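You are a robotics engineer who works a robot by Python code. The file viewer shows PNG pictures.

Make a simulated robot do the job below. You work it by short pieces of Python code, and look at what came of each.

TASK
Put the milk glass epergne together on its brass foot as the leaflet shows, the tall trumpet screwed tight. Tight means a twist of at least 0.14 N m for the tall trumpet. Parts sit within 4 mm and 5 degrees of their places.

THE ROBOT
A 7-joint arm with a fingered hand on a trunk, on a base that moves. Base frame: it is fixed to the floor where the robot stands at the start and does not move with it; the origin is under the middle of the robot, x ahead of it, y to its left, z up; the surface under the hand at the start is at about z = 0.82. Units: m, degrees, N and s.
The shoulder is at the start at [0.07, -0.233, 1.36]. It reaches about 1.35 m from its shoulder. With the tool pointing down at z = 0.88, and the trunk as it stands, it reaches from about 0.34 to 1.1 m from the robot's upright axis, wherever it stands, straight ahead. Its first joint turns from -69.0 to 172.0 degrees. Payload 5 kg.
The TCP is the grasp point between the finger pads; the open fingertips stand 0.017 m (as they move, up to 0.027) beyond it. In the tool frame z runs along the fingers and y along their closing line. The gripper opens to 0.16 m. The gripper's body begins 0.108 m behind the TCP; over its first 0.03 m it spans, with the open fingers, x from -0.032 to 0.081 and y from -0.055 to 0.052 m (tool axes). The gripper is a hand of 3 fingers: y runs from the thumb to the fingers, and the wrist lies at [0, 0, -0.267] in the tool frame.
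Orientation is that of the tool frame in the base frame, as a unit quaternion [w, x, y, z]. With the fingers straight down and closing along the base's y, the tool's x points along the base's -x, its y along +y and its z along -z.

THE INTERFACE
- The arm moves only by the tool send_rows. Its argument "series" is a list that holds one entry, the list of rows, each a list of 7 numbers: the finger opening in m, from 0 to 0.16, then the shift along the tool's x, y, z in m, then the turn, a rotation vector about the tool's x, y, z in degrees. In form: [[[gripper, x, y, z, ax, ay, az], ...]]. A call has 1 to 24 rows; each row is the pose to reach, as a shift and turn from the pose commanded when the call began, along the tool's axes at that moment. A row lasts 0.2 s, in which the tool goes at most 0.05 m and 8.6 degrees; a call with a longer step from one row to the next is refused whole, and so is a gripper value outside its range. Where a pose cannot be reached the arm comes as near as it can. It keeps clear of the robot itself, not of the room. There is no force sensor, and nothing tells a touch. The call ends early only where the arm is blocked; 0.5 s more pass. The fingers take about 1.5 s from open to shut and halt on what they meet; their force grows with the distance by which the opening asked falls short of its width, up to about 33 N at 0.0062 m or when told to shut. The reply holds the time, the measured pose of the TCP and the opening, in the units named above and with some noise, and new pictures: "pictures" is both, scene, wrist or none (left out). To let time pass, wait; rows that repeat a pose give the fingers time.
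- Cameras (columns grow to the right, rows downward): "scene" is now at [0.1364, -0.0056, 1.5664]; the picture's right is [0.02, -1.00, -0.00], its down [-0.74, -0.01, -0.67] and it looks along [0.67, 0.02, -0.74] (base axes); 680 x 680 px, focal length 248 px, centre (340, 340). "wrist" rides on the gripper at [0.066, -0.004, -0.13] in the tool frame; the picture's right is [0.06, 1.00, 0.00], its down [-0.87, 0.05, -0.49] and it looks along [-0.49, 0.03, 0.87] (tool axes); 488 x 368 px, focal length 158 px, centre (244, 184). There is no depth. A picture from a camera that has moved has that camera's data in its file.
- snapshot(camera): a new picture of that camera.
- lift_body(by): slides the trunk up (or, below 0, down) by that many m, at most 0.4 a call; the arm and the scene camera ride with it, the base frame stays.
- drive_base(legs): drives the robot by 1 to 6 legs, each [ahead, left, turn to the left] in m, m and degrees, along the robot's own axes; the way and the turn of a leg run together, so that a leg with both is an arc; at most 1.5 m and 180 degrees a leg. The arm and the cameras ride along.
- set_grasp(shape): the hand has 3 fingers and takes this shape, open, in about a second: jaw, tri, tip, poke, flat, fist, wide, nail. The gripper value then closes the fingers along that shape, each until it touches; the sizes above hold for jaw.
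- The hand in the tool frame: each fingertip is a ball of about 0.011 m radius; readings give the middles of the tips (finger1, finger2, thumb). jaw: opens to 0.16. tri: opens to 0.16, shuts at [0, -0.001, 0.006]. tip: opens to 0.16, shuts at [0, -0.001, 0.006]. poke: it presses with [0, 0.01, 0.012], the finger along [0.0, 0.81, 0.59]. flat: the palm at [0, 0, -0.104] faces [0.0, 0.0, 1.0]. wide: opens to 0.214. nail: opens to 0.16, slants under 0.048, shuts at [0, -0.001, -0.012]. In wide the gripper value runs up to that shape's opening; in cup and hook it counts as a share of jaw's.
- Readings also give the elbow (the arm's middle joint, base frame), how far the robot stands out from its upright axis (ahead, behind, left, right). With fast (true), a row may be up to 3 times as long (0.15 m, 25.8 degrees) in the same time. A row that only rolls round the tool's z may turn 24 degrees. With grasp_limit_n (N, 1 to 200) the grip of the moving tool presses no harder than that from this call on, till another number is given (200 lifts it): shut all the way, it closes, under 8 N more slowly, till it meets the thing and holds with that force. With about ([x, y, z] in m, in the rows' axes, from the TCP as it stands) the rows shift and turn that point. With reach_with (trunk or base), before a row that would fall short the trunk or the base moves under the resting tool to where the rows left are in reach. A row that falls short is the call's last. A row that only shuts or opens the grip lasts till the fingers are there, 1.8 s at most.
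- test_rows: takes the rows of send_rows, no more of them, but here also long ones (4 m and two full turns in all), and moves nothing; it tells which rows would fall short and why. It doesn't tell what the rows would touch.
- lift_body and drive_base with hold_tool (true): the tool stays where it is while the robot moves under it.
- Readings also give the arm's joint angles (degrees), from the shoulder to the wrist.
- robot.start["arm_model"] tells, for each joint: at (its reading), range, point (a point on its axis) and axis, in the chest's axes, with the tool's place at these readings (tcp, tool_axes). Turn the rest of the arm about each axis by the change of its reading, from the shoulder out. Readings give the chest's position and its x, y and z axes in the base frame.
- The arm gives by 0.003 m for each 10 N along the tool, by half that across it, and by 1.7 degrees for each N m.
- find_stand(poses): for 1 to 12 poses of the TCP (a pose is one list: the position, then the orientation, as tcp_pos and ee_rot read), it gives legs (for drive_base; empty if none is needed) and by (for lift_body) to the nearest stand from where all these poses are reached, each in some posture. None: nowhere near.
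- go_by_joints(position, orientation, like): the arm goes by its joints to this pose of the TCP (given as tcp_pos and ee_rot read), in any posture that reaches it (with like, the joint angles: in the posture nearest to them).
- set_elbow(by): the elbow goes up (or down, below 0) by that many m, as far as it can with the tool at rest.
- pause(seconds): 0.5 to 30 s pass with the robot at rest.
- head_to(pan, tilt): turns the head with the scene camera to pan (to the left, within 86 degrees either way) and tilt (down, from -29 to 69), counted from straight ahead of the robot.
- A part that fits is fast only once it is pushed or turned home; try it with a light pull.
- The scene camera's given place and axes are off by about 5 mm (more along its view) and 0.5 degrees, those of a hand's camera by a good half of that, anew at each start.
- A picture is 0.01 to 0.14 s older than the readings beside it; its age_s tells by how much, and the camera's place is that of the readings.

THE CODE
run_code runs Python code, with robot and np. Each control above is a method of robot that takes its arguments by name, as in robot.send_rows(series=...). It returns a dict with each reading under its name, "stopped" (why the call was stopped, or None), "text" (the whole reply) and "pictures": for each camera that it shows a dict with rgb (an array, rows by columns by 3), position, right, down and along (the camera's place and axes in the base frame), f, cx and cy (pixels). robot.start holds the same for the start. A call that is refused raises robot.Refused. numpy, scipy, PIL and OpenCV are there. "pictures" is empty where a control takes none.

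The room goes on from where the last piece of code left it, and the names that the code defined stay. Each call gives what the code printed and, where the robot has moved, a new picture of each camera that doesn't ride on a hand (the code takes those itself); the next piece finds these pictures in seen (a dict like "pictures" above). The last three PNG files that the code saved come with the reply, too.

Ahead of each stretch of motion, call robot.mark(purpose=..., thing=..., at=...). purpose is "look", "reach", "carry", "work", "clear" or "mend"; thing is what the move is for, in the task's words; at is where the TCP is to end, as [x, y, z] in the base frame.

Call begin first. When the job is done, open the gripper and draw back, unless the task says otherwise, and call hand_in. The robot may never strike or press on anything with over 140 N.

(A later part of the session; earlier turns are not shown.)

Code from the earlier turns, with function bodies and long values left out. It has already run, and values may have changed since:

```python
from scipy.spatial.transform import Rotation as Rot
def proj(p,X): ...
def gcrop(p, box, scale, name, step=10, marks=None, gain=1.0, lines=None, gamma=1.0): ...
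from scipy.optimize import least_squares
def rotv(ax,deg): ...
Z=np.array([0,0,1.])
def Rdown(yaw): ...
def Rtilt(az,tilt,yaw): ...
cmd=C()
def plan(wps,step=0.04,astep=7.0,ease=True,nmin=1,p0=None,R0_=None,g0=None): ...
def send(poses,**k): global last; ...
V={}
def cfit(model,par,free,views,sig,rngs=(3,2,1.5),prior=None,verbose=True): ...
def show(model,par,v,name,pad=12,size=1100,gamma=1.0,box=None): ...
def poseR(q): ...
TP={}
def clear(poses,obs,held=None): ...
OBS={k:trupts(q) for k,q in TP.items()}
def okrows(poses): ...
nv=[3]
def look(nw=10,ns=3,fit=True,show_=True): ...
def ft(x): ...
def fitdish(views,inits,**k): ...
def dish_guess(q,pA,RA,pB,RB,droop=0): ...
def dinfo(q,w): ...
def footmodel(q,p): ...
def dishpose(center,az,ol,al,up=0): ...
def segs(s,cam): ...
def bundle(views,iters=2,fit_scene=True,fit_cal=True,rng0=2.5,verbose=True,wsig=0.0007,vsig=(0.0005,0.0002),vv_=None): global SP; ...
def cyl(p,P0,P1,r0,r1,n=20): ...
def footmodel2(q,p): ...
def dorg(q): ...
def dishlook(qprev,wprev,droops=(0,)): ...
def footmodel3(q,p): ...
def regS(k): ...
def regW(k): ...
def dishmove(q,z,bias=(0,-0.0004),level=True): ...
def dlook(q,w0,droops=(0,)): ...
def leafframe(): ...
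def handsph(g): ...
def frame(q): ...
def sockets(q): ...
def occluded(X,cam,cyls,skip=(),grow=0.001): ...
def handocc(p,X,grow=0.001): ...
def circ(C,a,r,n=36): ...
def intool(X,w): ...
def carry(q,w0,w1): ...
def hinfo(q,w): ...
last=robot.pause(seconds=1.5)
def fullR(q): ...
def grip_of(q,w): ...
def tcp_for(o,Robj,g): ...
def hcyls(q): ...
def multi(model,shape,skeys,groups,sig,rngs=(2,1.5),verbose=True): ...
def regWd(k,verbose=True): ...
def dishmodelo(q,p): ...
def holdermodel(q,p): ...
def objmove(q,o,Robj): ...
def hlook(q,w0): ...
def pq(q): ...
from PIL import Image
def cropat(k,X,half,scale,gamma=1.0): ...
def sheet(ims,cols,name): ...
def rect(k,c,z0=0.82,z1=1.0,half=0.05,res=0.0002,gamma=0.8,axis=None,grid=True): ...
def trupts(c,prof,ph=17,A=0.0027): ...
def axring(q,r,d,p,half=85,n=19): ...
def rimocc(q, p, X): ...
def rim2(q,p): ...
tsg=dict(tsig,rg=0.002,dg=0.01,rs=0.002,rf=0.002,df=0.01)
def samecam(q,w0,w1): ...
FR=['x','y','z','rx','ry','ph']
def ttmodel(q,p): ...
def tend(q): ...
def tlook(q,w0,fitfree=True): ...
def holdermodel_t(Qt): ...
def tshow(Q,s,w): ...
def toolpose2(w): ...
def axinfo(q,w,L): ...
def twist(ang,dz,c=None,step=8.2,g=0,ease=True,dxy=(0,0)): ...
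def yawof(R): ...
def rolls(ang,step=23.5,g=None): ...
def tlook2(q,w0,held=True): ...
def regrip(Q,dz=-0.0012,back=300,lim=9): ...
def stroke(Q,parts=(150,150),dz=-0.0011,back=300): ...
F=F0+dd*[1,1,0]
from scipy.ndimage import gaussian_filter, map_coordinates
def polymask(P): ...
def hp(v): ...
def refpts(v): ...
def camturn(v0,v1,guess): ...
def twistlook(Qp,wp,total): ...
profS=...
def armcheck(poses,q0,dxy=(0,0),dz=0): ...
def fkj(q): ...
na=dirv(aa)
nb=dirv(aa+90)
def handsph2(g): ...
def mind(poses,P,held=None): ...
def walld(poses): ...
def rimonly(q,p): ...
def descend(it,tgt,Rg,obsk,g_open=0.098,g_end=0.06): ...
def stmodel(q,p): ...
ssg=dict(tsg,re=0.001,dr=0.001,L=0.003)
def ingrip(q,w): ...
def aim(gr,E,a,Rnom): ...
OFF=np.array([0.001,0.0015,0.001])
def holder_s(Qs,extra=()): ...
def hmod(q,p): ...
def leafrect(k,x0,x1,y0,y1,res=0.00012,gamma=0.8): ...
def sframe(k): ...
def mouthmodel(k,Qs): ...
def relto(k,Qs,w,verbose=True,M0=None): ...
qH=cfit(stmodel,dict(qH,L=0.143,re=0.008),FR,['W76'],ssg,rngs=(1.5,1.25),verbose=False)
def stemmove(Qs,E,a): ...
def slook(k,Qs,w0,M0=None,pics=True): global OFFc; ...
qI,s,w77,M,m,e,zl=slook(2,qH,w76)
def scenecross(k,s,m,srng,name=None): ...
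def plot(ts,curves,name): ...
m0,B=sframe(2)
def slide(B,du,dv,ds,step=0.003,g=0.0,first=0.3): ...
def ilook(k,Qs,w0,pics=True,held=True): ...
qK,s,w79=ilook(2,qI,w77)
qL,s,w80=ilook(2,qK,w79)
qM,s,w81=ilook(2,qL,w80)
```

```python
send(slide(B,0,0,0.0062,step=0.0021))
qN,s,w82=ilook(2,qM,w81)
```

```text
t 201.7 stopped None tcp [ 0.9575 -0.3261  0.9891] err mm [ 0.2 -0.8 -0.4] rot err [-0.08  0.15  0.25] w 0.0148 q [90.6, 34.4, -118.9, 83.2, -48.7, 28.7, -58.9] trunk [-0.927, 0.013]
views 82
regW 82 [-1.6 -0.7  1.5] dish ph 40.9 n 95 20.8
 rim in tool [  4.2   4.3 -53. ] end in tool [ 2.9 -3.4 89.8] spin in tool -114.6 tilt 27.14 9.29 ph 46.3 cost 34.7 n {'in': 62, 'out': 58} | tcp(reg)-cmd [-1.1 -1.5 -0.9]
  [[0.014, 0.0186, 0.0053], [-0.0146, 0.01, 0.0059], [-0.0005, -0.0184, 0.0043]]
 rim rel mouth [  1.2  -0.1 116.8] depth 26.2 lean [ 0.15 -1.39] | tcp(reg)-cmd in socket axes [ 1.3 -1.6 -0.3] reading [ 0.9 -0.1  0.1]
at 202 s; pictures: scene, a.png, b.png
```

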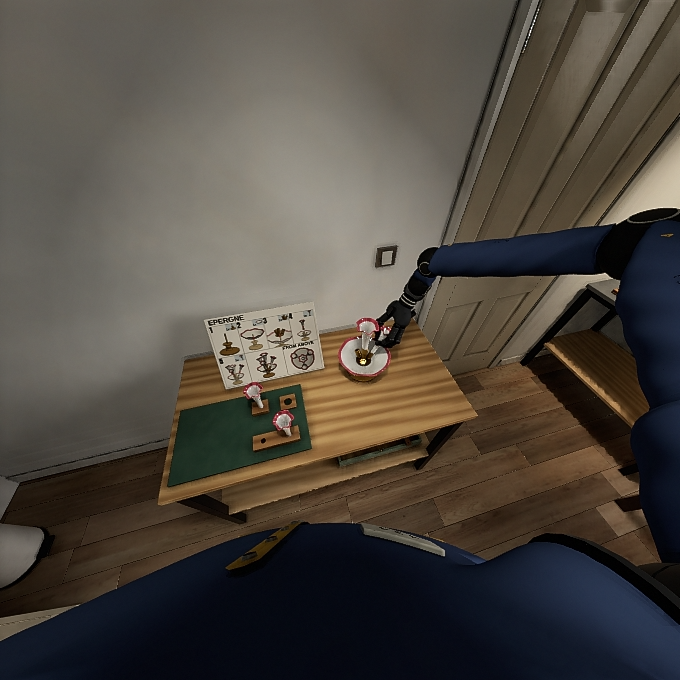

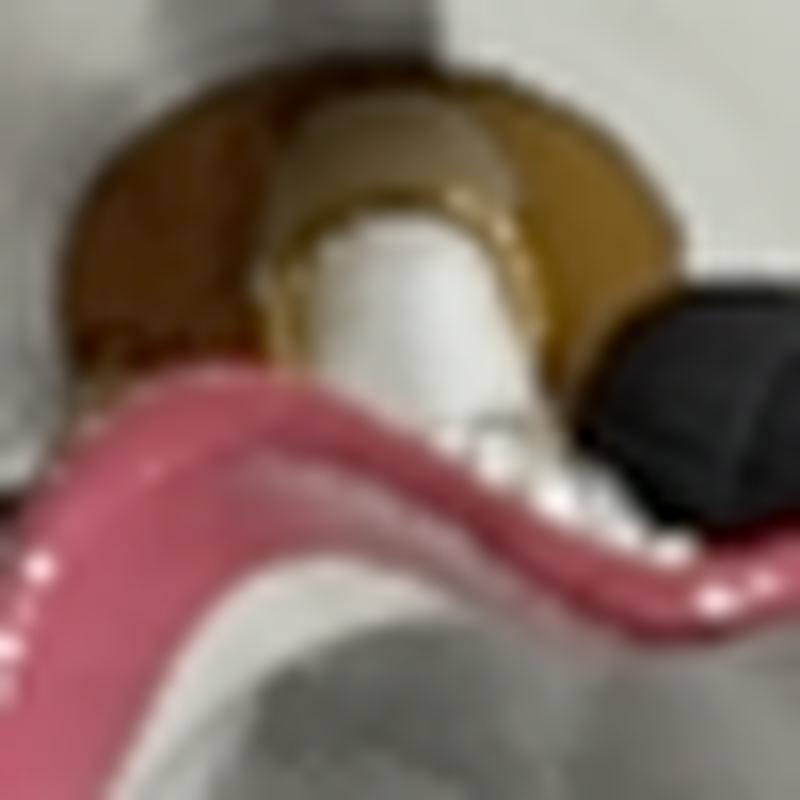

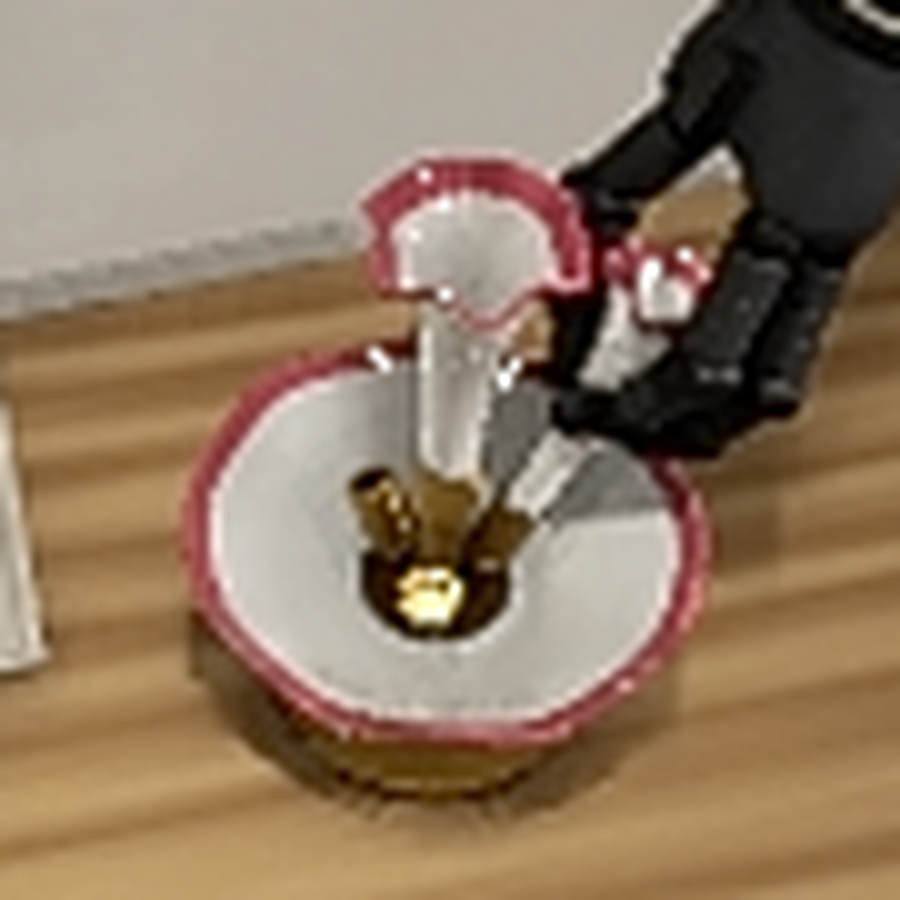

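```python
pseat=cmd.p-B[:,2]*0.002   # neutral pose at the bottom
R_=cmd.R.copy();a_=B[:,2]
seq=[0.008,0.017,0.026,0.031,0.029,0.024,0.017,0.010,0.004,0.001,-0.002,-0.005,-0.0078,-0.0078]
send([(pseat+a_*x,R_,0.0) for x in seq])
qO,s,w83=ilook(2,qM,w81)
```

```text
t 204.6 stopped None tcp [ 0.9578 -0.3254  0.9856] err mm [ 2.2 -4.4  4.7] rot err [-0.08  0.15  0.25] w 0.0151 q [90.3, 34.0, -119.1, 82.8, -48.3, 28.6, -58.9] trunk [-0.927, 0.013]
views 83
regW 83 [-0.9  0.8  0.5] dish ph 40.8 n 94 24.1
 rim in tool [  4.5   4.  -54.9] end in tool [ 0.4  3.3 88. ] spin in tool -114.6 tilt 26.92 12.3 ph 47.1 cost 28.0 n {'in': 64, 'out': 46} | tcp(reg)-cmd [ 0.6 -3.9  4. ]
  [[0.014, 0.0186, 0.0053], [-0.0152, 0.0104, 0.0045], [0.0001, -0.0169, 0.0029]]
 rim rel mouth [  1.5   0.8 114.5] depth 28.5 lean [1.07 1.36] | tcp(reg)-cmd in socket axes [ 1.4 -0.9  5.4] reading [2.1 0.4 6.5]
at 205 s; pictures: scene, a.png, b.png
```

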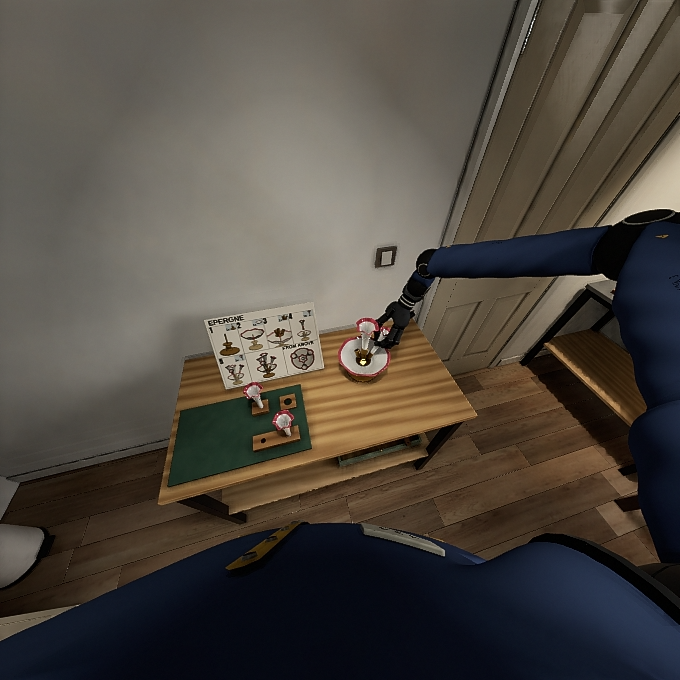

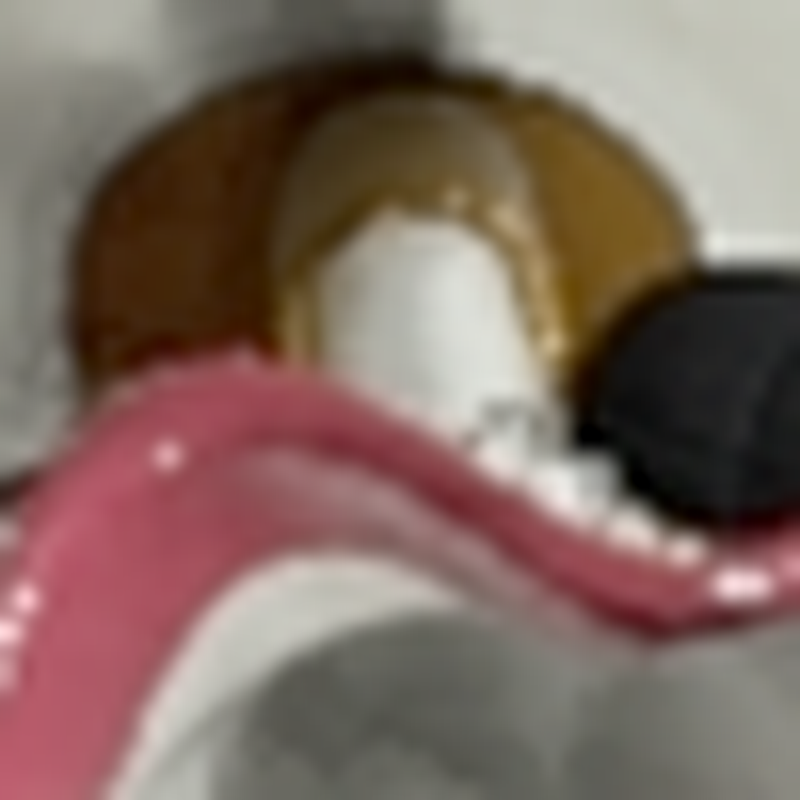

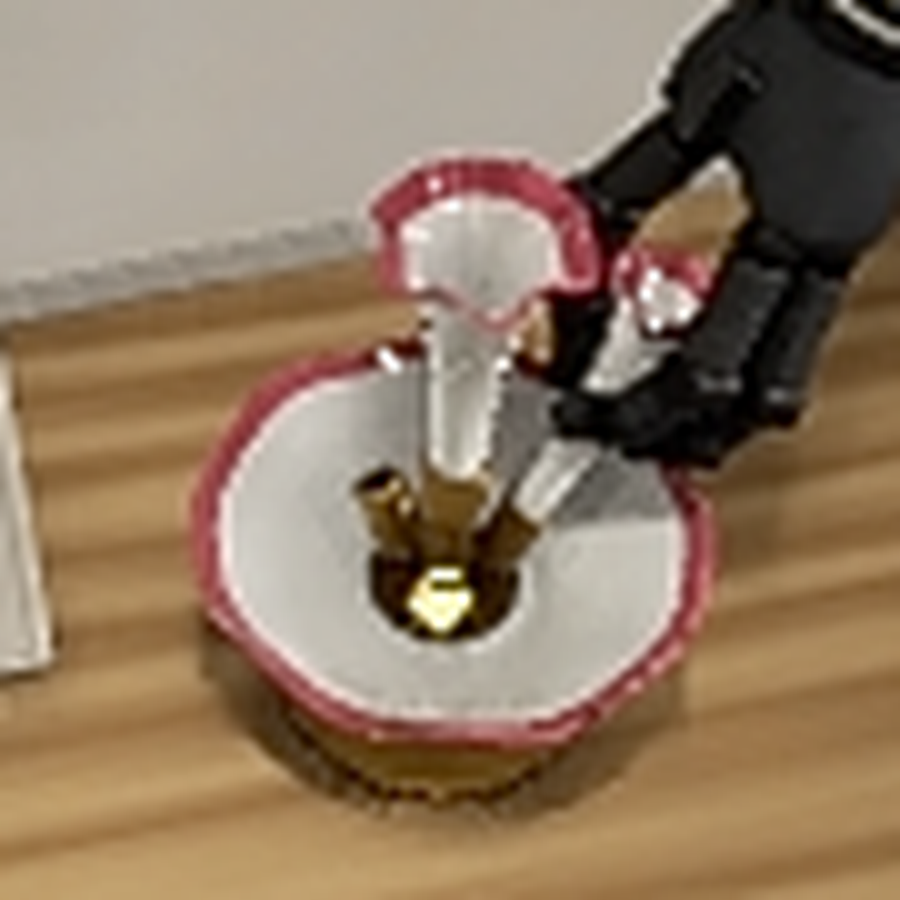

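```python
send([(pseat+a_*x,R_,0.0) for x in (-0.004,-0.001,0.0005,0.0011)])
qP,s,w84=ilook(2,qM,w81)
```

```text
t 205.5 stopped None tcp [ 0.9579 -0.3256  0.9865] err mm [ 0.7 -0.7 -2.2] rot err [-0.21  0.11  0.36] w 0.0153 q [90.5, 34.3, -119.1, 83.2, -48.5, 28.6, -58.9] trunk [-0.927, 0.013]
views 84
regW 84 [-0.9 -0.5  0.7] dish ph 41.0 n 94 21.2
 rim in tool [  4.9   3.9 -54. ] end in tool [-0.3  3.  88.9] spin in tool -114.7 tilt 27.35 12.47 ph 47.3 cost 27.6 n {'in': 64, 'out': 48} | tcp(reg)-cmd [-1.  -1.  -1.7]
  [[0.014, 0.0186, 0.0053], [-0.0146, 0.0102, 0.0054], [-0.0001, -0.0183, 0.0044]]
 rim rel mouth [  1.8   0.7 115.9] depth 27.1 lean [1.53 1.35] | tcp(reg)-cmd in socket axes [ 1.3 -1.2 -1.2] reading [ 1.8  0.4 -1.5]
at 206 s; pictures: scene, a.png, b.png
```

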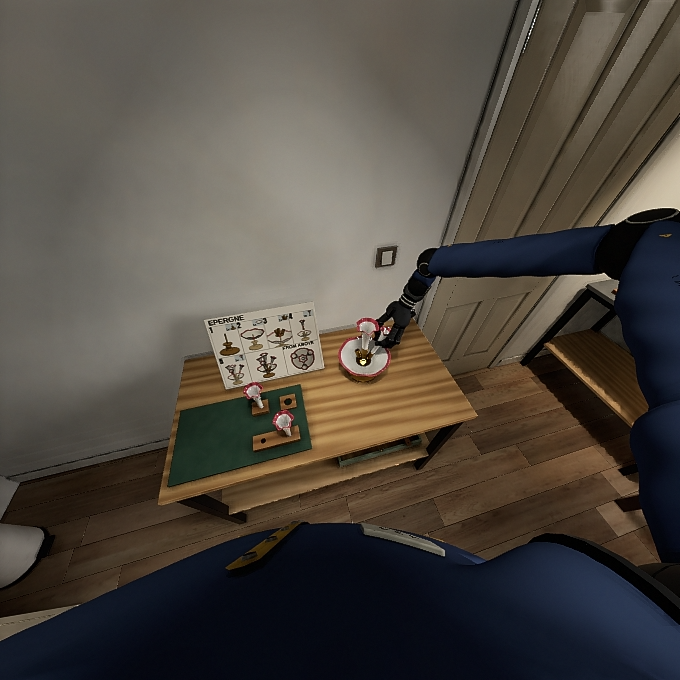

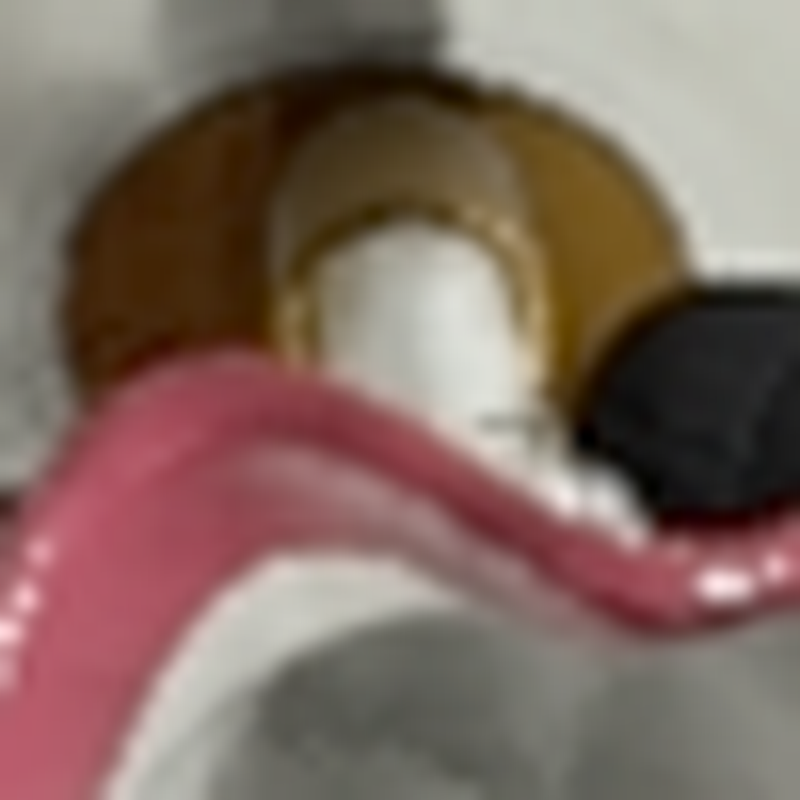

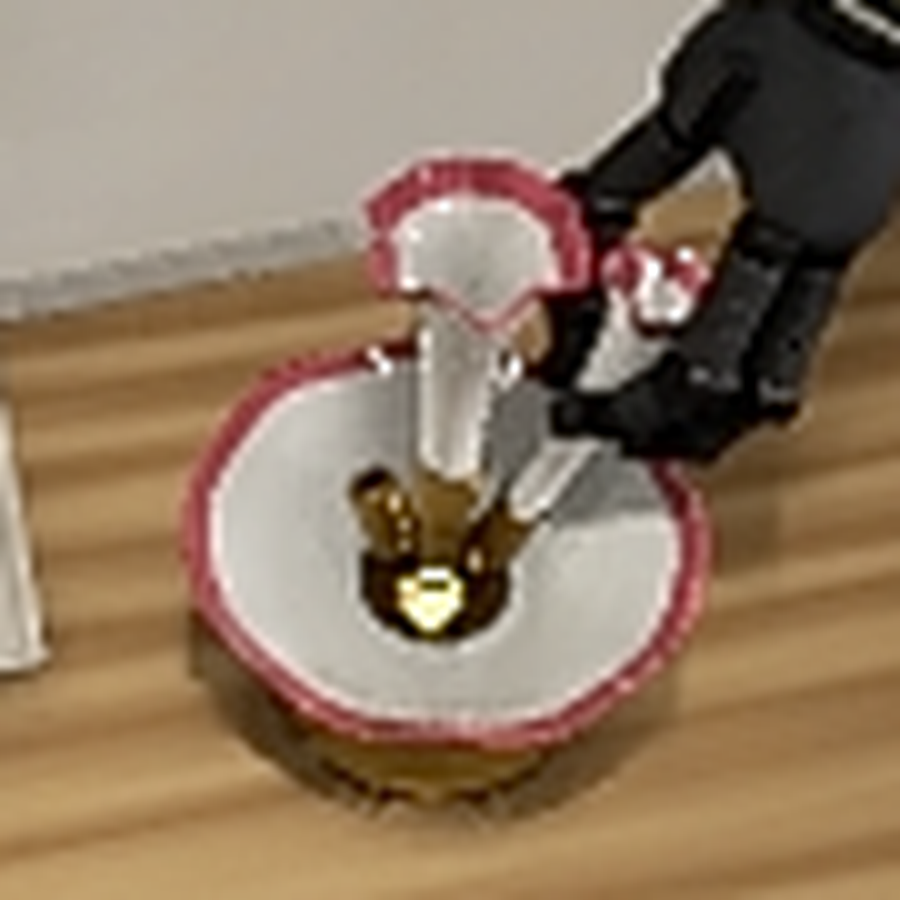

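```python
from scipy.ndimage import spline_filter, binary_erosion
def autopts(v):
    h=hp(v);gy,gx=np.gradient(h);gm=np.hypot(gx,gy);a=v['f32'];vv,uu=np.mgrid[0:368,0:488]
    d=v['along']+((uu+0.5-v['cx'])/v['f'])[...,None]*v['right']+((vv+0.5-v['cy'])/v['f'])[...,None]*v['down']
    t=(0.8222-v['position'][2])/d[...,2];P=v['position']+d*t[...,None];A=P@na;Bb=P@nb
    wood=(a[...,0]>a[...,1]*1.1)&(a[...,1]>a[...,2]*1.25)&(a[...,0]>60)
    ins=(t>0)&(A>0.49)&(A<1.09)&(Bb>-0.89)&(Bb<-0.36)&(np.linalg.norm(P[...,:2]-F[:2],axis=2)>0.10)
    bad=~wood&ins&(A>0.515)&(A<1.07)&(Bb>-0.87)|(a.max(2)<50)|((a[...,0]>a[...,1]*1.5)&(a[...,2]>a[...,1]*0.85))
    m=ins&binary_erosion(~bad,iterations=8)&(gm>0.003)&(uu>6)&(uu<482)&(vv>6)
    return P[m],h[m],m
def camshift(v0,v1,guess,PI=None):
    P,I,_=PI or autopts(v0);M0=np.array([v0['right'],v0['down'],v0['along']]).T;c=toolpose2(v0)[0];b=spline_filter(hp(v1),3)
    def f(x):
        Rr=Rot.from_rotvec(np.radians(x[:3])).as_matrix();pos=c+Rr@(v0['position']-c)+x[3:]/1000;L=(P-pos)@(Rr@M0)
        u=v0['cx']+v0['f']*L[:,0]/L[:,2];w_=v0['cy']+v0['f']*L[:,1]/L[:,2]
        return np.r_[(map_coordinates(b,[w_-0.5,u-0.5],order=3,mode='nearest',prefilter=False)-I),x[:3]*0.3]
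    r=least_squares(f,np.r_[0,0,0,guess],loss='soft_l1',f_scale=0.015,x_scale=[1,1,1,3,3,3]);return r.x
PI=autopts(w80);print(len(PI[0]))
Image.fromarray((w80['f32']*(0.4+0.6*PI[2][...,None])).astype(np.uint8)).resize((976,736)).save('a.png')
for k,c_,qq in ((79,7,qK),(81,-5,qM),(82,1.2,qN),(83,-8.6,qO),(84,0.3,qP)):
    v=V['W%d'%k];x=camshift(w80,v,B[:,2]*max(c_,-1),PI)
    q=cfit(stmodel,dict(qq,rx=qL['rx'],ry=qL['ry']),['x','y','z','ph'],[v['name']],ssg,rngs=(2,1.5,1.25),verbose=False);t_,Rr=toolpose2(v);zi=((dorg(q)-t_)@Rr)[2]*1000
    z0=((dorg(qL)-toolpose2(w80)[0])@toolpose2(w80)[1])[2]*1000
    hs=x[3:]@B
    print(k,'cmd',c_,'hand',np.round(hs,2),'rot',np.round(x[:3],2),'give',round(hs[2]-c_,2),'rim in hand',round(z0-zi,2),'trumpet out by',round(hs[2]+z0-zi,2))
```

```text
37042
79 cmd 7 hand [-0.19 -1.48  7.07] rot [ 0.   -0.01  0.03] give 0.07 rim in hand -0.03 trumpet out by 7.04
81 cmd -5 hand [ 0.14 -0.28 -1.71] rot [ 0.04 -0.06 -0.04] give 3.29 rim in hand 0.99 trumpet out by -0.72
82 cmd 1.2 hand [-0.06 -0.61  1.22] rot [ 0.03 -0.   -0.  ] give 0.02 rim in hand 0.59 trumpet out by 1.8
83 cmd -8.6 hand [ 0.53 -0.28 -2.7 ] rot [ 0.04 -0.12 -0.07] give 5.9 rim in hand 1.94 trumpet out by -0.76
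84 cmd 0.3 hand [ 0.18 -0.41 -0.36] rot [-0.01 -0.01 -0.02] give -0.66 rim in hand 0.76 trumpet out by 0.4
at 206 s; pictures: a.png
```

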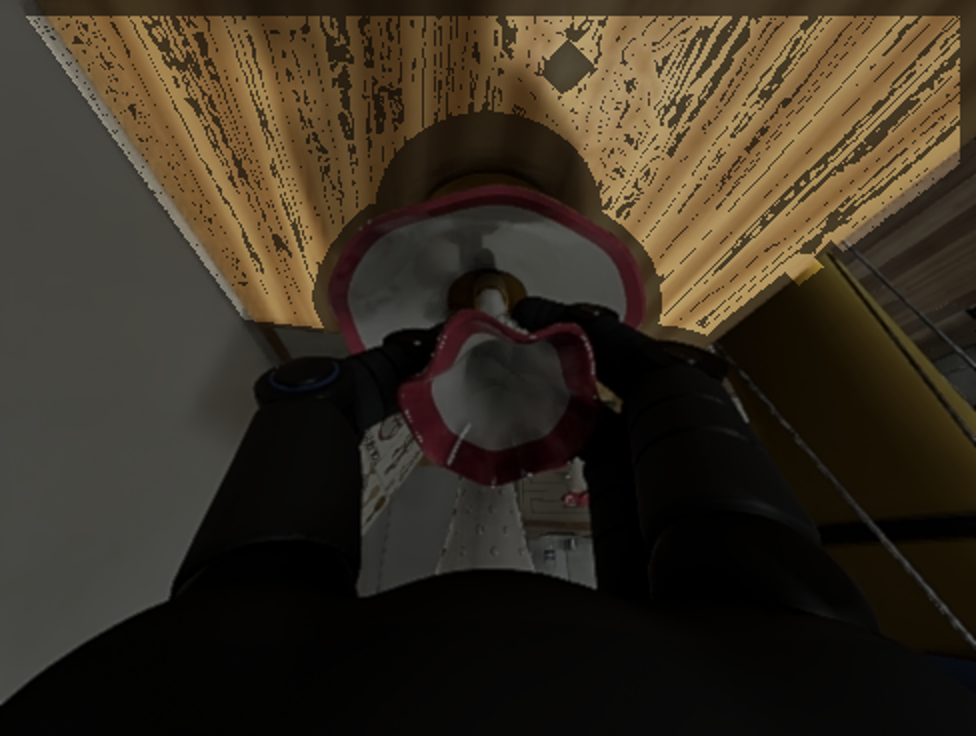

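```python
def precise(v,c_,qq,ref=None):
    wr,qr,PIr,Br=ref
    x=camshift(wr,v,Br[:,2]*max(c_,-1),PIr)
    q=cfit(stmodel,dict(qq,rx=qr['rx'],ry=qr['ry']),['x','y','z','ph'],[v['name']],ssg,rngs=(2,1.5,1.25),verbose=False);t_,Rr=toolpose2(v);ri=((dorg(q)-t_)@Rr)*1000
    r0=((dorg(qr)-toolpose2(wr)[0])@toolpose2(wr)[1])*1000;hs=x[3:]@Br
    print(v['name'],'cmd',c_,'hand',np.round(hs,2),'give',round(hs[2]-c_,2),'rim in hand',np.round(ri-r0,2),'trumpet out by',round(hs[2]+r0[2]-ri[2],2))
send([(pseat+a_*x,R_,0.0) for x in (0.0018,0.0024,0.0024)])
qQ,s,w85=ilook(2,qP,w84,pics=False)
precise(w85,1.6,qQ,(w80,qL,PI,B))
```

```text
t 206.2 stopped None tcp [ 0.9577 -0.3263  0.9884] err mm [ 0.3 -0.8 -1.4] rot err [-0.21  0.11  0.36] w 0.0153 q [90.6, 34.3, -119.0, 83.2, -48.6, 28.7, -58.9] trunk [-0.927, 0.013]
views 85
regW 85 [-0.7 -0.9  0.7] dish ph 41.0 n 95 24.9
 rim in tool [  4.6   4.1 -54. ] end in tool [ 0.8  2.9 89. ] spin in tool -114.7 tilt 26.93 12.19 ph 47.2 cost 31.9 n {'in': 65, 'out': 54} | tcp(reg)-cmd [-1.1 -0.8 -1.1]
  [[0.014, 0.0186, 0.0053], [-0.0146, 0.0102, 0.0054], [0.0001, -0.0177, 0.003]]
 rim rel mouth [  1.1   0.4 117.6] depth 25.4 lean [1.04 1.26] | tcp(reg)-cmd in socket axes [ 0.8 -1.4 -0.8] reading [ 1.4 -0.  -0.8]
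W85 cmd 1.6 hand [-0.45 -0.54  1.12] give -0.48 rim in hand [ 0.71 -0.07 -0.75] trumpet out by 1.87
at 206 s; pictures: scene
```

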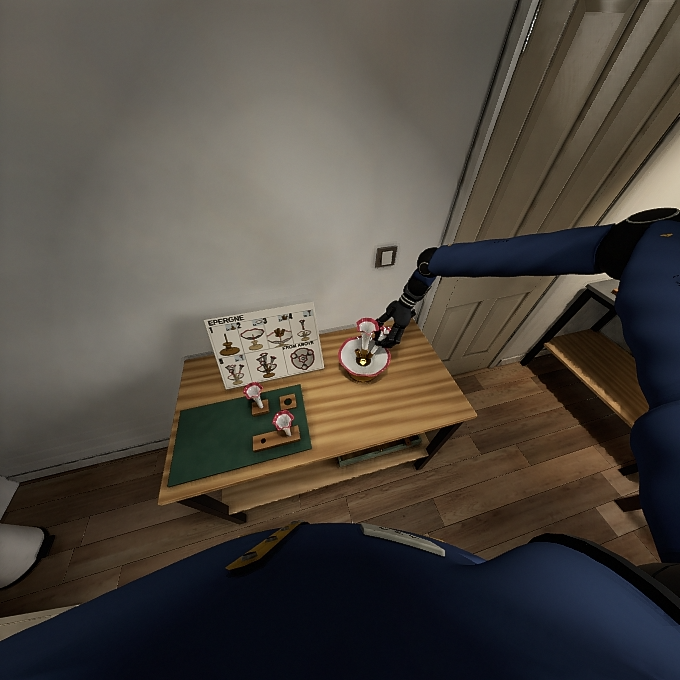

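```python
a1=leafrect('W41',0.005,0.135,0.16,0.295,0.00017);a2=leafrect('W71',0.305,0.412,0.028,0.163,0.00017);
Image.fromarray(np.hstack([a1[:790],a2[:790]])).save('a.png')
vs=[]
o,ex,ey=leafframe()
for nm,(x,y) in (('5',(0.07,0.23)),('4',(0.36,0.095))):
    X=o+ex*x+ey*y;nl=np.cross(ex,ey);r=[]
    for k,v in V.items():
        if k[0]=='W':
            d=X-v['position']
            if d@v['along']>0.03:
                u,vv=proj(v,X)
                if 20<u<468 and 20<vv<290: r.append((round(np.linalg.norm(d)/np.sqrt(abs(d@nl)/np.linalg.norm(d)),3),k,int(u),int(vv)))
    print(nm,sorted(r)[:8])
```

```text
5 [(np.float64(0.39), 'W39', 62, 196), (np.float64(0.39), 'W40', 61, 196), (np.float64(0.4), 'W74', 109, 266), (np.float64(0.405), 'W10', 175, 56), (np.float64(0.406), 'W73', 109, 270), (np.float64(0.414), 'W11', 234, 40), (np.float64(0.414), 'W12', 234, 40), (np.float64(0.414), 'W9', 157, 77)]
4 [(np.float64(0.387), 'W64', 360, 258), (np.float64(0.421), 'W14', 262, 25), (np.float64(0.422), 'W33', 100, 286), (np.float64(0.425), 'W32', 105, 279), (np.float64(0.426), 'W48', 274, 280), (np.float64(0.429), 'W57', 250, 284), (np.float64(0.43), 'W60', 249, 284), (np.float64(0.433), 'W31', 114, 268)]
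at 206 s; pictures: a.png
```

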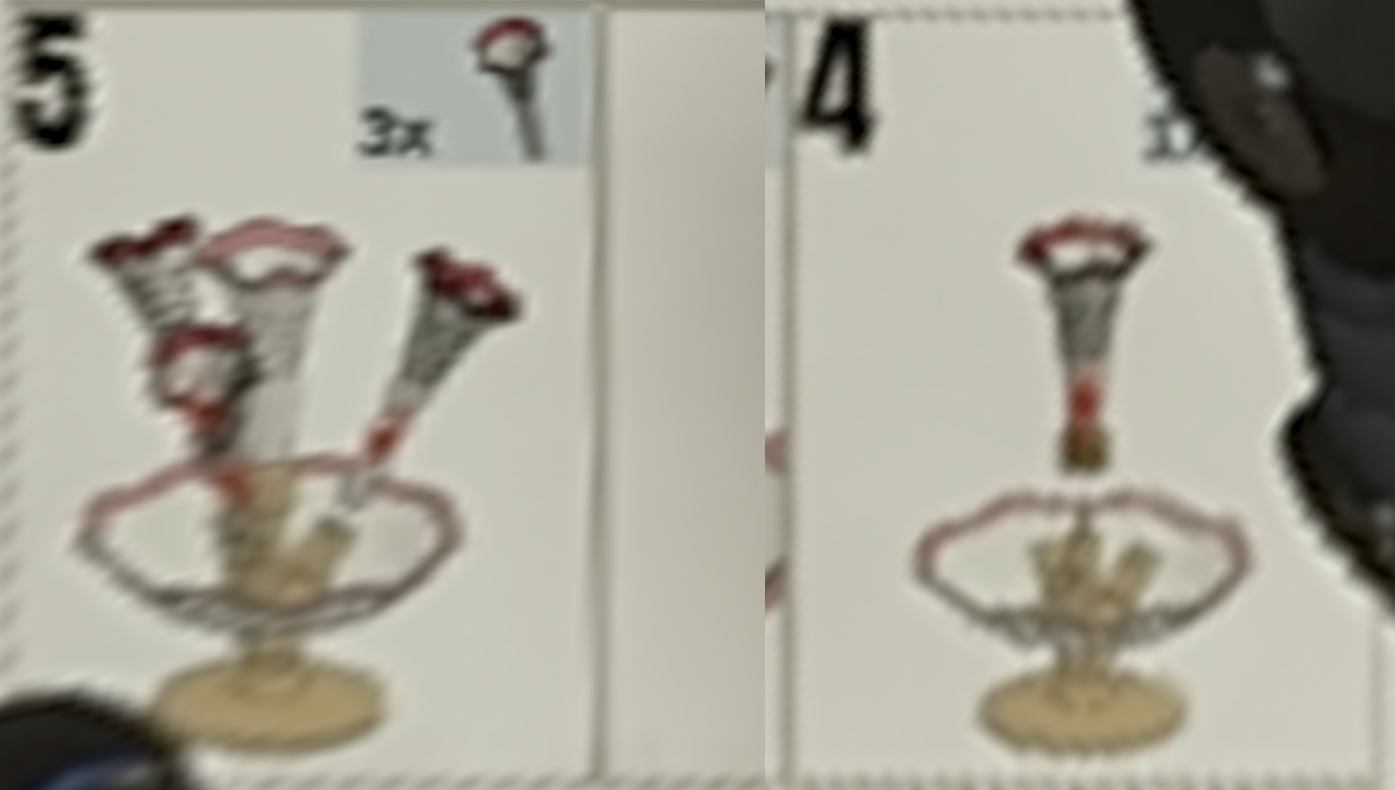

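```python
send([(pseat+a_*x,R_,0.0) for x in (0.0005,-0.0015,-0.003)])
def release(k,Qs,w,gopen=0.10,back=0.095,relax=0.002):
    m0,B=sframe(k);a=B[:,2];t_,Rr=toolpose2(w);ri=(dorg(Qs)-t_)@Rr;za=Rr.T@poseR(Qs)[:,2]
    off=ri-za*(ri[2]/za[2]);sh=cmd.R@np.array([0,(off[1]+ri[1])/2,0]);p0=cmd.p+a*relax
    ps=[(p0,cmd.R,0.022),(p0+sh*0.3,cmd.R,0.042),(p0+sh*0.7,cmd.R,0.063),(p0+sh+a*0.003,cmd.R,0.084),(p0+sh+a*0.012,cmd.R,gopen)]
    ps+=[(p0+sh+a*x,cmd.R,gopen) for x in np.linspace(0.012,back,5)[1:]]
    return ps
def seatedpts(k,ph=0):
    m0,B=sframe(k);P=trupts([0,0,0],profS,ph,0.003);return m0+B[:,2]*0.115+P@B.T
OBS['S2']=seatedpts(2);OBS.pop('T2',None)
ps=release(2,qQ,w85)
clear(ps[2:],OBS);print(okrows(ps))
robot.mark(purpose='clear',thing='side trumpet',at=list(np.round(ps[-1][0],3)))
send(ps)
s,w=look();regS(nv[0]);regWd(nv[0]);w86=w
m0,B=sframe(2)
S2=cfit(stmodel,dict(qO,hide=(m0,B[:,2])),FR,[w['name'],s['name']],ssg,rngs=(5,3,2,1.5,1.25));r=(dorg(S2)-m0)@B
print('rim rel mouth',r*1000,'lean',np.degrees((poseR(S2)[:,2]@B)[:2]),np.degrees(r[:2]/(r[2]+0.014)))
u,v=proj(s,F+[0,0,0.98]);gcrop(s,(int(u-45),int(v-45),int(u+45),int(v+45)),10,'b.png',step=0,gamma=0.8)
```

```text
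t 206.9 stopped None tcp [ 0.9556 -0.3246  0.9873] err mm [-0.9 -1.5  2.2] rot err [-0.21  0.11  0.36] w 0.0153 q [90.4, 34.3, -119.0, 83.2, -48.5, 28.5, -58.8] trunk [-0.927, 0.013]
{'T1': (0.386, 1), 'T3': (0.439, 0), 'TT': (0.034, 0), 'leaf': (0.21, 1), 'dish': (0.028, 1), 'S2': (0.01, 0)}
OK
t 209.1 stopped None tcp [ 0.9712 -0.3694  1.071 ] err mm [ 1.1 -1.9  0.6] rot err [-0.06  0.17  0.19] w 0.0985 q [96.9, 37.7, -119.2, 84.6, -53.3, 33.0, -60.6] trunk [-0.927, 0.013]
views 86
regW 86 [-1.2 -1.2  2. ] dish ph 42.1 n 214 41.9
x=0.9622(0.0001) y=-0.3548(0.0003) z=1.0274(0.0003) rx=29.4135(0.4279) ry=12.3100(0.6621) ph=44.5042(0.3942) cost 35.9
  W86/in:95 0.27/0.14 W86/out:74 -0.22/0.30 S86/out:20 0.47/0.40 S86/sa:12 -0.09/0.08 S86/sb:11 -0.01/0.10
rim rel mouth [  3.6511  -2.2246 111.1542] lean [3.3803 0.4807] [ 1.6715 -1.0184]
at 209 s; pictures: scene, w.png, b.png
```

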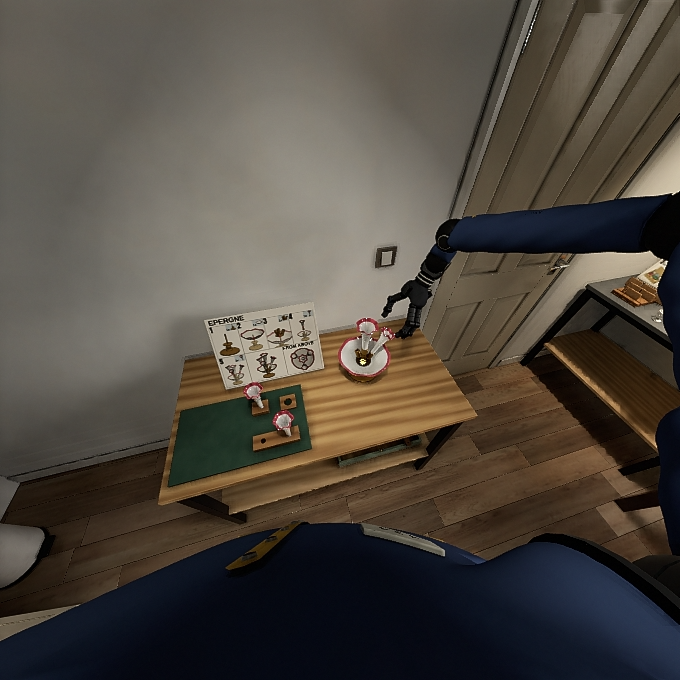

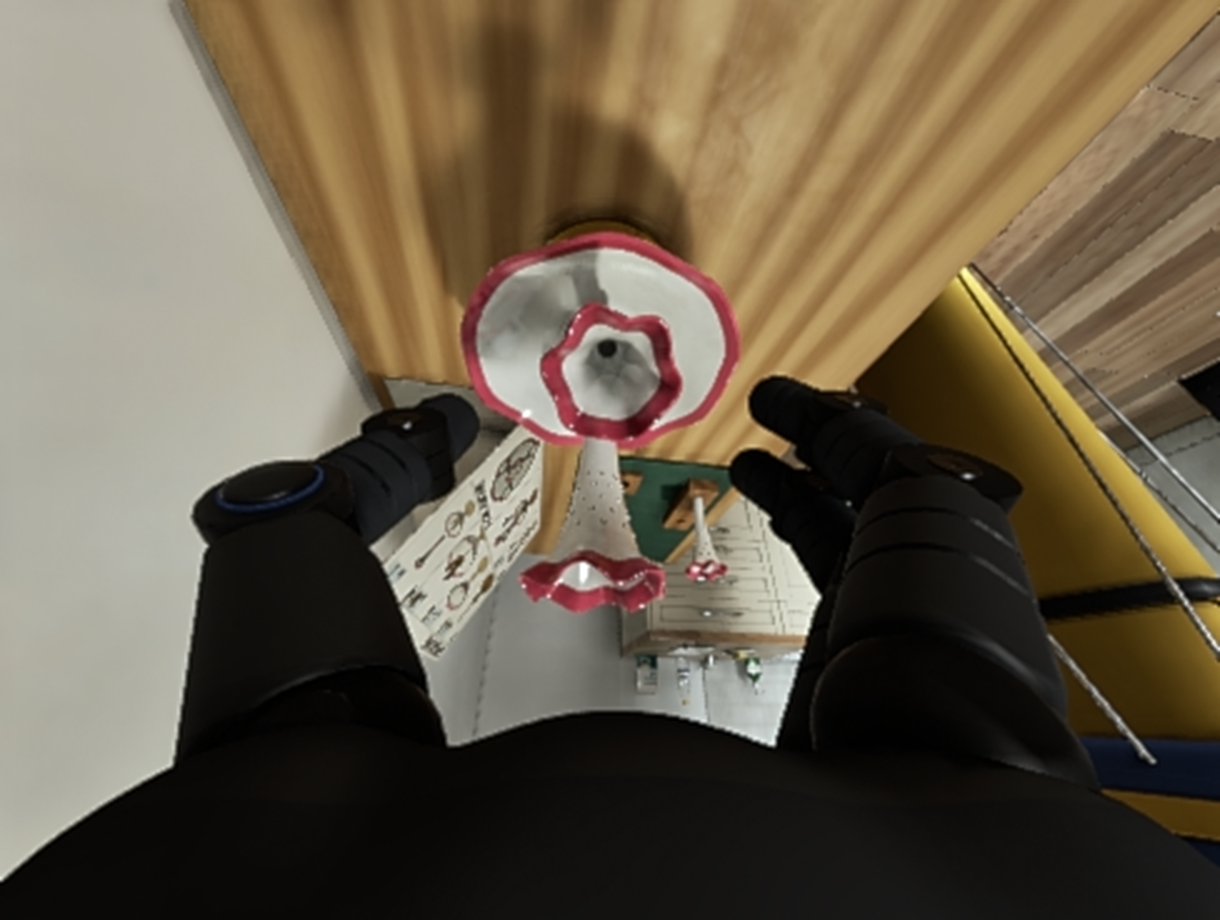

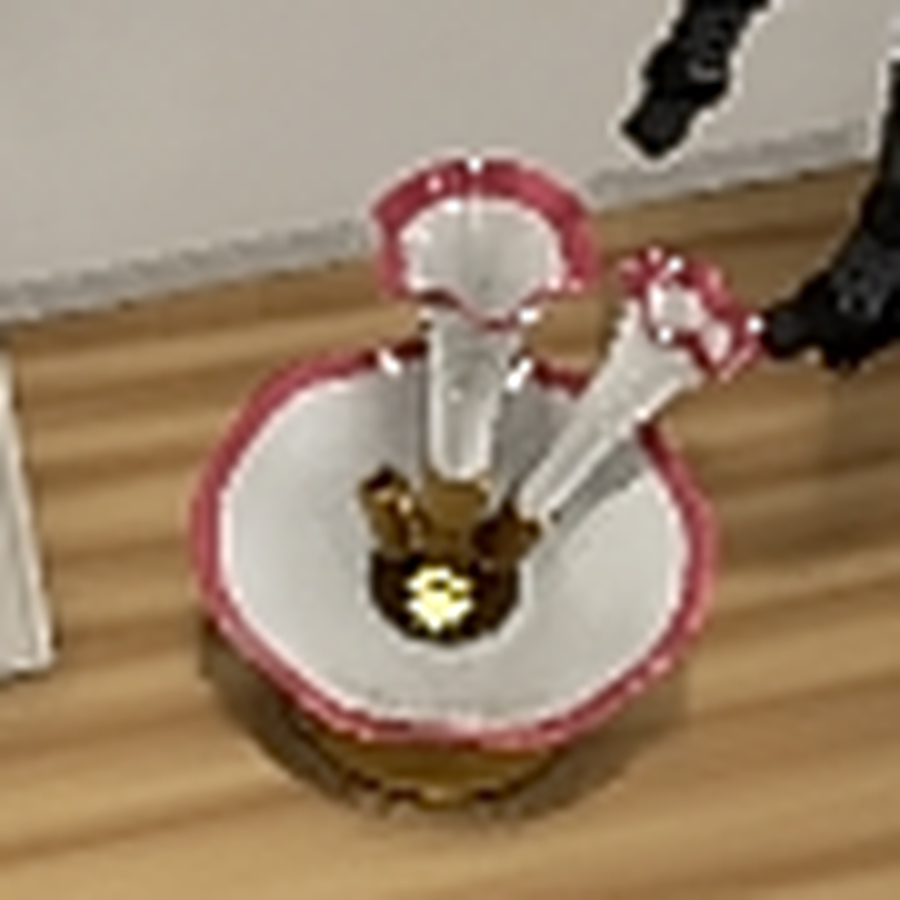

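```python
R3=Rdown(196)@rotv([0,1,0],6.5);print(R3.T@Z)
c3=np.array([TP['T3']['x'],TP['T3']['y'],0.9742]);pre3=c3+[0,0,0.048]+OFF
g3=c3+[0,0,-0.052]
poses=plan([(np.array([0.965,-0.385,1.135]),Rtilt(292,20,120),0.10),(np.array([0.91,-0.27,1.175]),Rtilt(292,8,138),0.10),(np.array([0.80,-0.03,1.14]),Rdown(172),0.098),(pre3+[0.008,-0.02,0.025],Rdown(193)@rotv([0,1,0],6),0.098),(pre3,R3,0.098)],step=0.044,astep=7.5)
clear(poses,OBS);print(okrows(poses),len(poses))
qs,em,P=armcheck(poses+[(g3,R3,0.06)],last['joint angles']);print(em,np.round(qs[::4]),np.round(qs[-1]))
robot.mark(purpose='reach',thing='side trumpet',at=list(np.round(g3,3)))
send(poses)
s,w=look();regS(nv[0]);w87=w
SH={k:v for k,v in qH.items() if k[0]!='_' and k!='hide'}
q=cfit(rimonly,dict(SH,x=c3[0],y=c3[1],z=c3[2],rx=0,ry=0,ph=16),['x','y','z','ph'],[w['name']],tsg,rngs=(4,3,2,1.5,1.25))
q3a=cfit(rimonly,dict(q,z=0.9742),['x','y','ph'],[w['name']],tsg,rngs=(2,1.5,1.25))
print('in tool',intool(dorg(q),w),intool(dorg(q3a),w))
```

```text
[ 0.1132  0.     -0.9936]
{'T1': (0.088, 18), 'T3': (0.031, 18), 'TT': (0.047, 3), 'leaf': (0.177, 18), 'dish': (0.139, 0), 'S2': (0.048, 0)}
OK 19
2.5589314428243386e-05 [[  99.   39. -119.   86.  -55.   31.  -63.]
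 [ 108.   32. -118.  101.  -62.   18.  -66.]
 [ 108.   18. -116.  106.  -62.   13.  -68.]
 [ 107.    3. -116.  104.  -62.   10.  -73.]
 [ 101.  -11. -117.   99.  -60.    1.  -83.]] [  89.  -14. -121.   90.  -59.   -8.  -91.]
t 214.0 stopped None tcp [0.7303 0.1268 1.0225] err mm [-0.6 -3.5 -0.7] rot err [0.1  0.15 0.12] w 0.1002 q [97.5, -13.3, -117.2, 96.2, -60.9, -2.4, -87.0] trunk [-0.927, 0.013]
views 87
x=0.7293(0.0001) y=0.1315(0.0001) z=0.9753(0.0004) ph=16.5266(0.4536) cost 11.7
  W87/in:93 -0.01/0.11 W87/out:53 0.00/0.30
x=0.7290(0.0001) y=0.1314(0.0001) ph=16.8161(0.4781) cost 14.9
  W87/in:93 0.08/0.13 W87/out:52 0.11/0.33
in tool [-0.0045 -0.0022  0.046 ] [-0.005  -0.0022  0.0471]
at 214 s; pictures: scene, w.png
```

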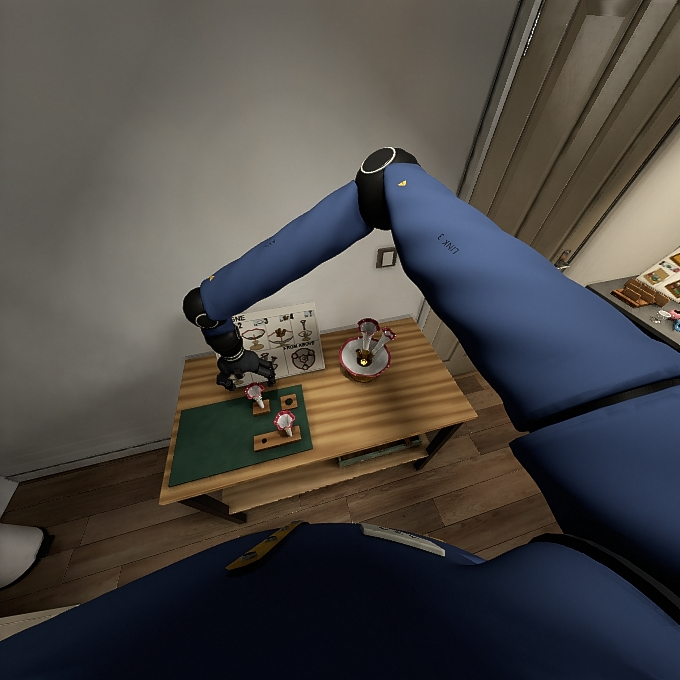

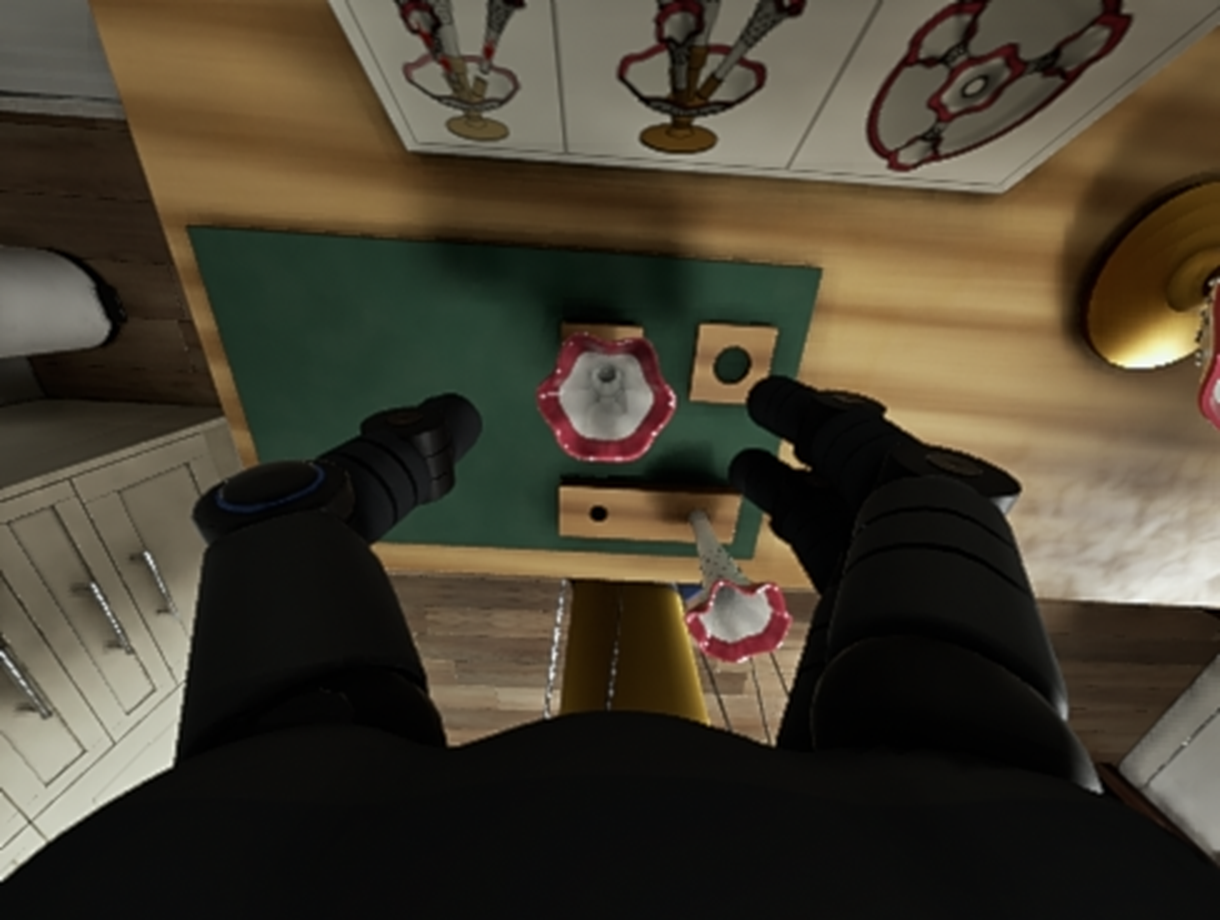

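```python
it=intool(dorg(q),w87)
tg3=np.array([0.0063,0.002,-0.054])
poses=descend(it,tg3,R3,'T3')
send(poses)
s,w=look(show_=False);w88=w
hid=(np.array([0,0,0.852]),Z)
q3b=cfit(stmodel,dict(q,hide=hid),FR,[w['name']],ssg,rngs=(5,3,2,1.5,1.25));axinfo(q3b,w,q3b['L'])
q3c=cfit(stmodel,dict(q3b,rx=0,ry=0),['x','y','z','ph'],[w['name']],ssg,rngs=(2,1.5,1.25));axinfo(q3c,w,q3b['L'])
print(last['fingertips'])
show(stmodel,q3c,w['name'],'a.png',size=1000,pad=30,gamma=0.7)
```

```text
{'T1': (0.074, 6), 'T3': (0.01, 6), 'TT': (0.327, 0), 'leaf': (0.126, 6), 'dish': (0.268, 3), 'S2': (0.394, 3)}
OK 7
t 216.5 stopped None tcp [0.7305 0.1336 0.9217] err mm [ 0.2 -0.9 -0.9] rot err [0.1  0.15 0.12] w 0.0589 q [85.4, -13.1, -117.8, 88.7, -62.8, -10.5, -93.8] trunk [-0.927, 0.013]
views 88
x=0.7296(0.0001) y=0.1310(0.0001) z=0.9753(0.0002) rx=0.1488(0.3024) ry=-0.4559(0.2742) ph=16.6785(0.2731) cost 24.2
  W88/in:53 0.03/0.22 W88/out:41 -0.06/0.51
 rim in tool [  5.3   2.4 -54.6] end in tool [-9.6  2.7 87.7] spin in tool -0.5 tilt 0.15 -0.46 ph 16.7 cost 24.2 n {'in': 53, 'out': 41} | tcp(reg)-cmd [-0.5 -0.9 -2.1]
x=0.7296(0.0001) y=0.1310(0.0001) z=0.9752(0.0001) ph=16.4074(0.2794) cost 23.3
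  W88/in:54 0.02/0.19 W88/out:40 -0.10/0.54
 rim in tool [  5.3   2.4 -54.4] end in tool [-10.8   2.7  87.7] spin in tool -0.2 tilt 0 0 ph 16.4 cost 23.3 n {'in': 54, 'out': 40} | tcp(reg)-cmd [-0.5 -0.9 -2.1]
[[0.0152, 0.0399, 0.0063], [-0.0155, 0.0398, 0.0057], [0.0003, -0.0422, 0.0051]]
at 217 s; pictures: scene, a.png
```

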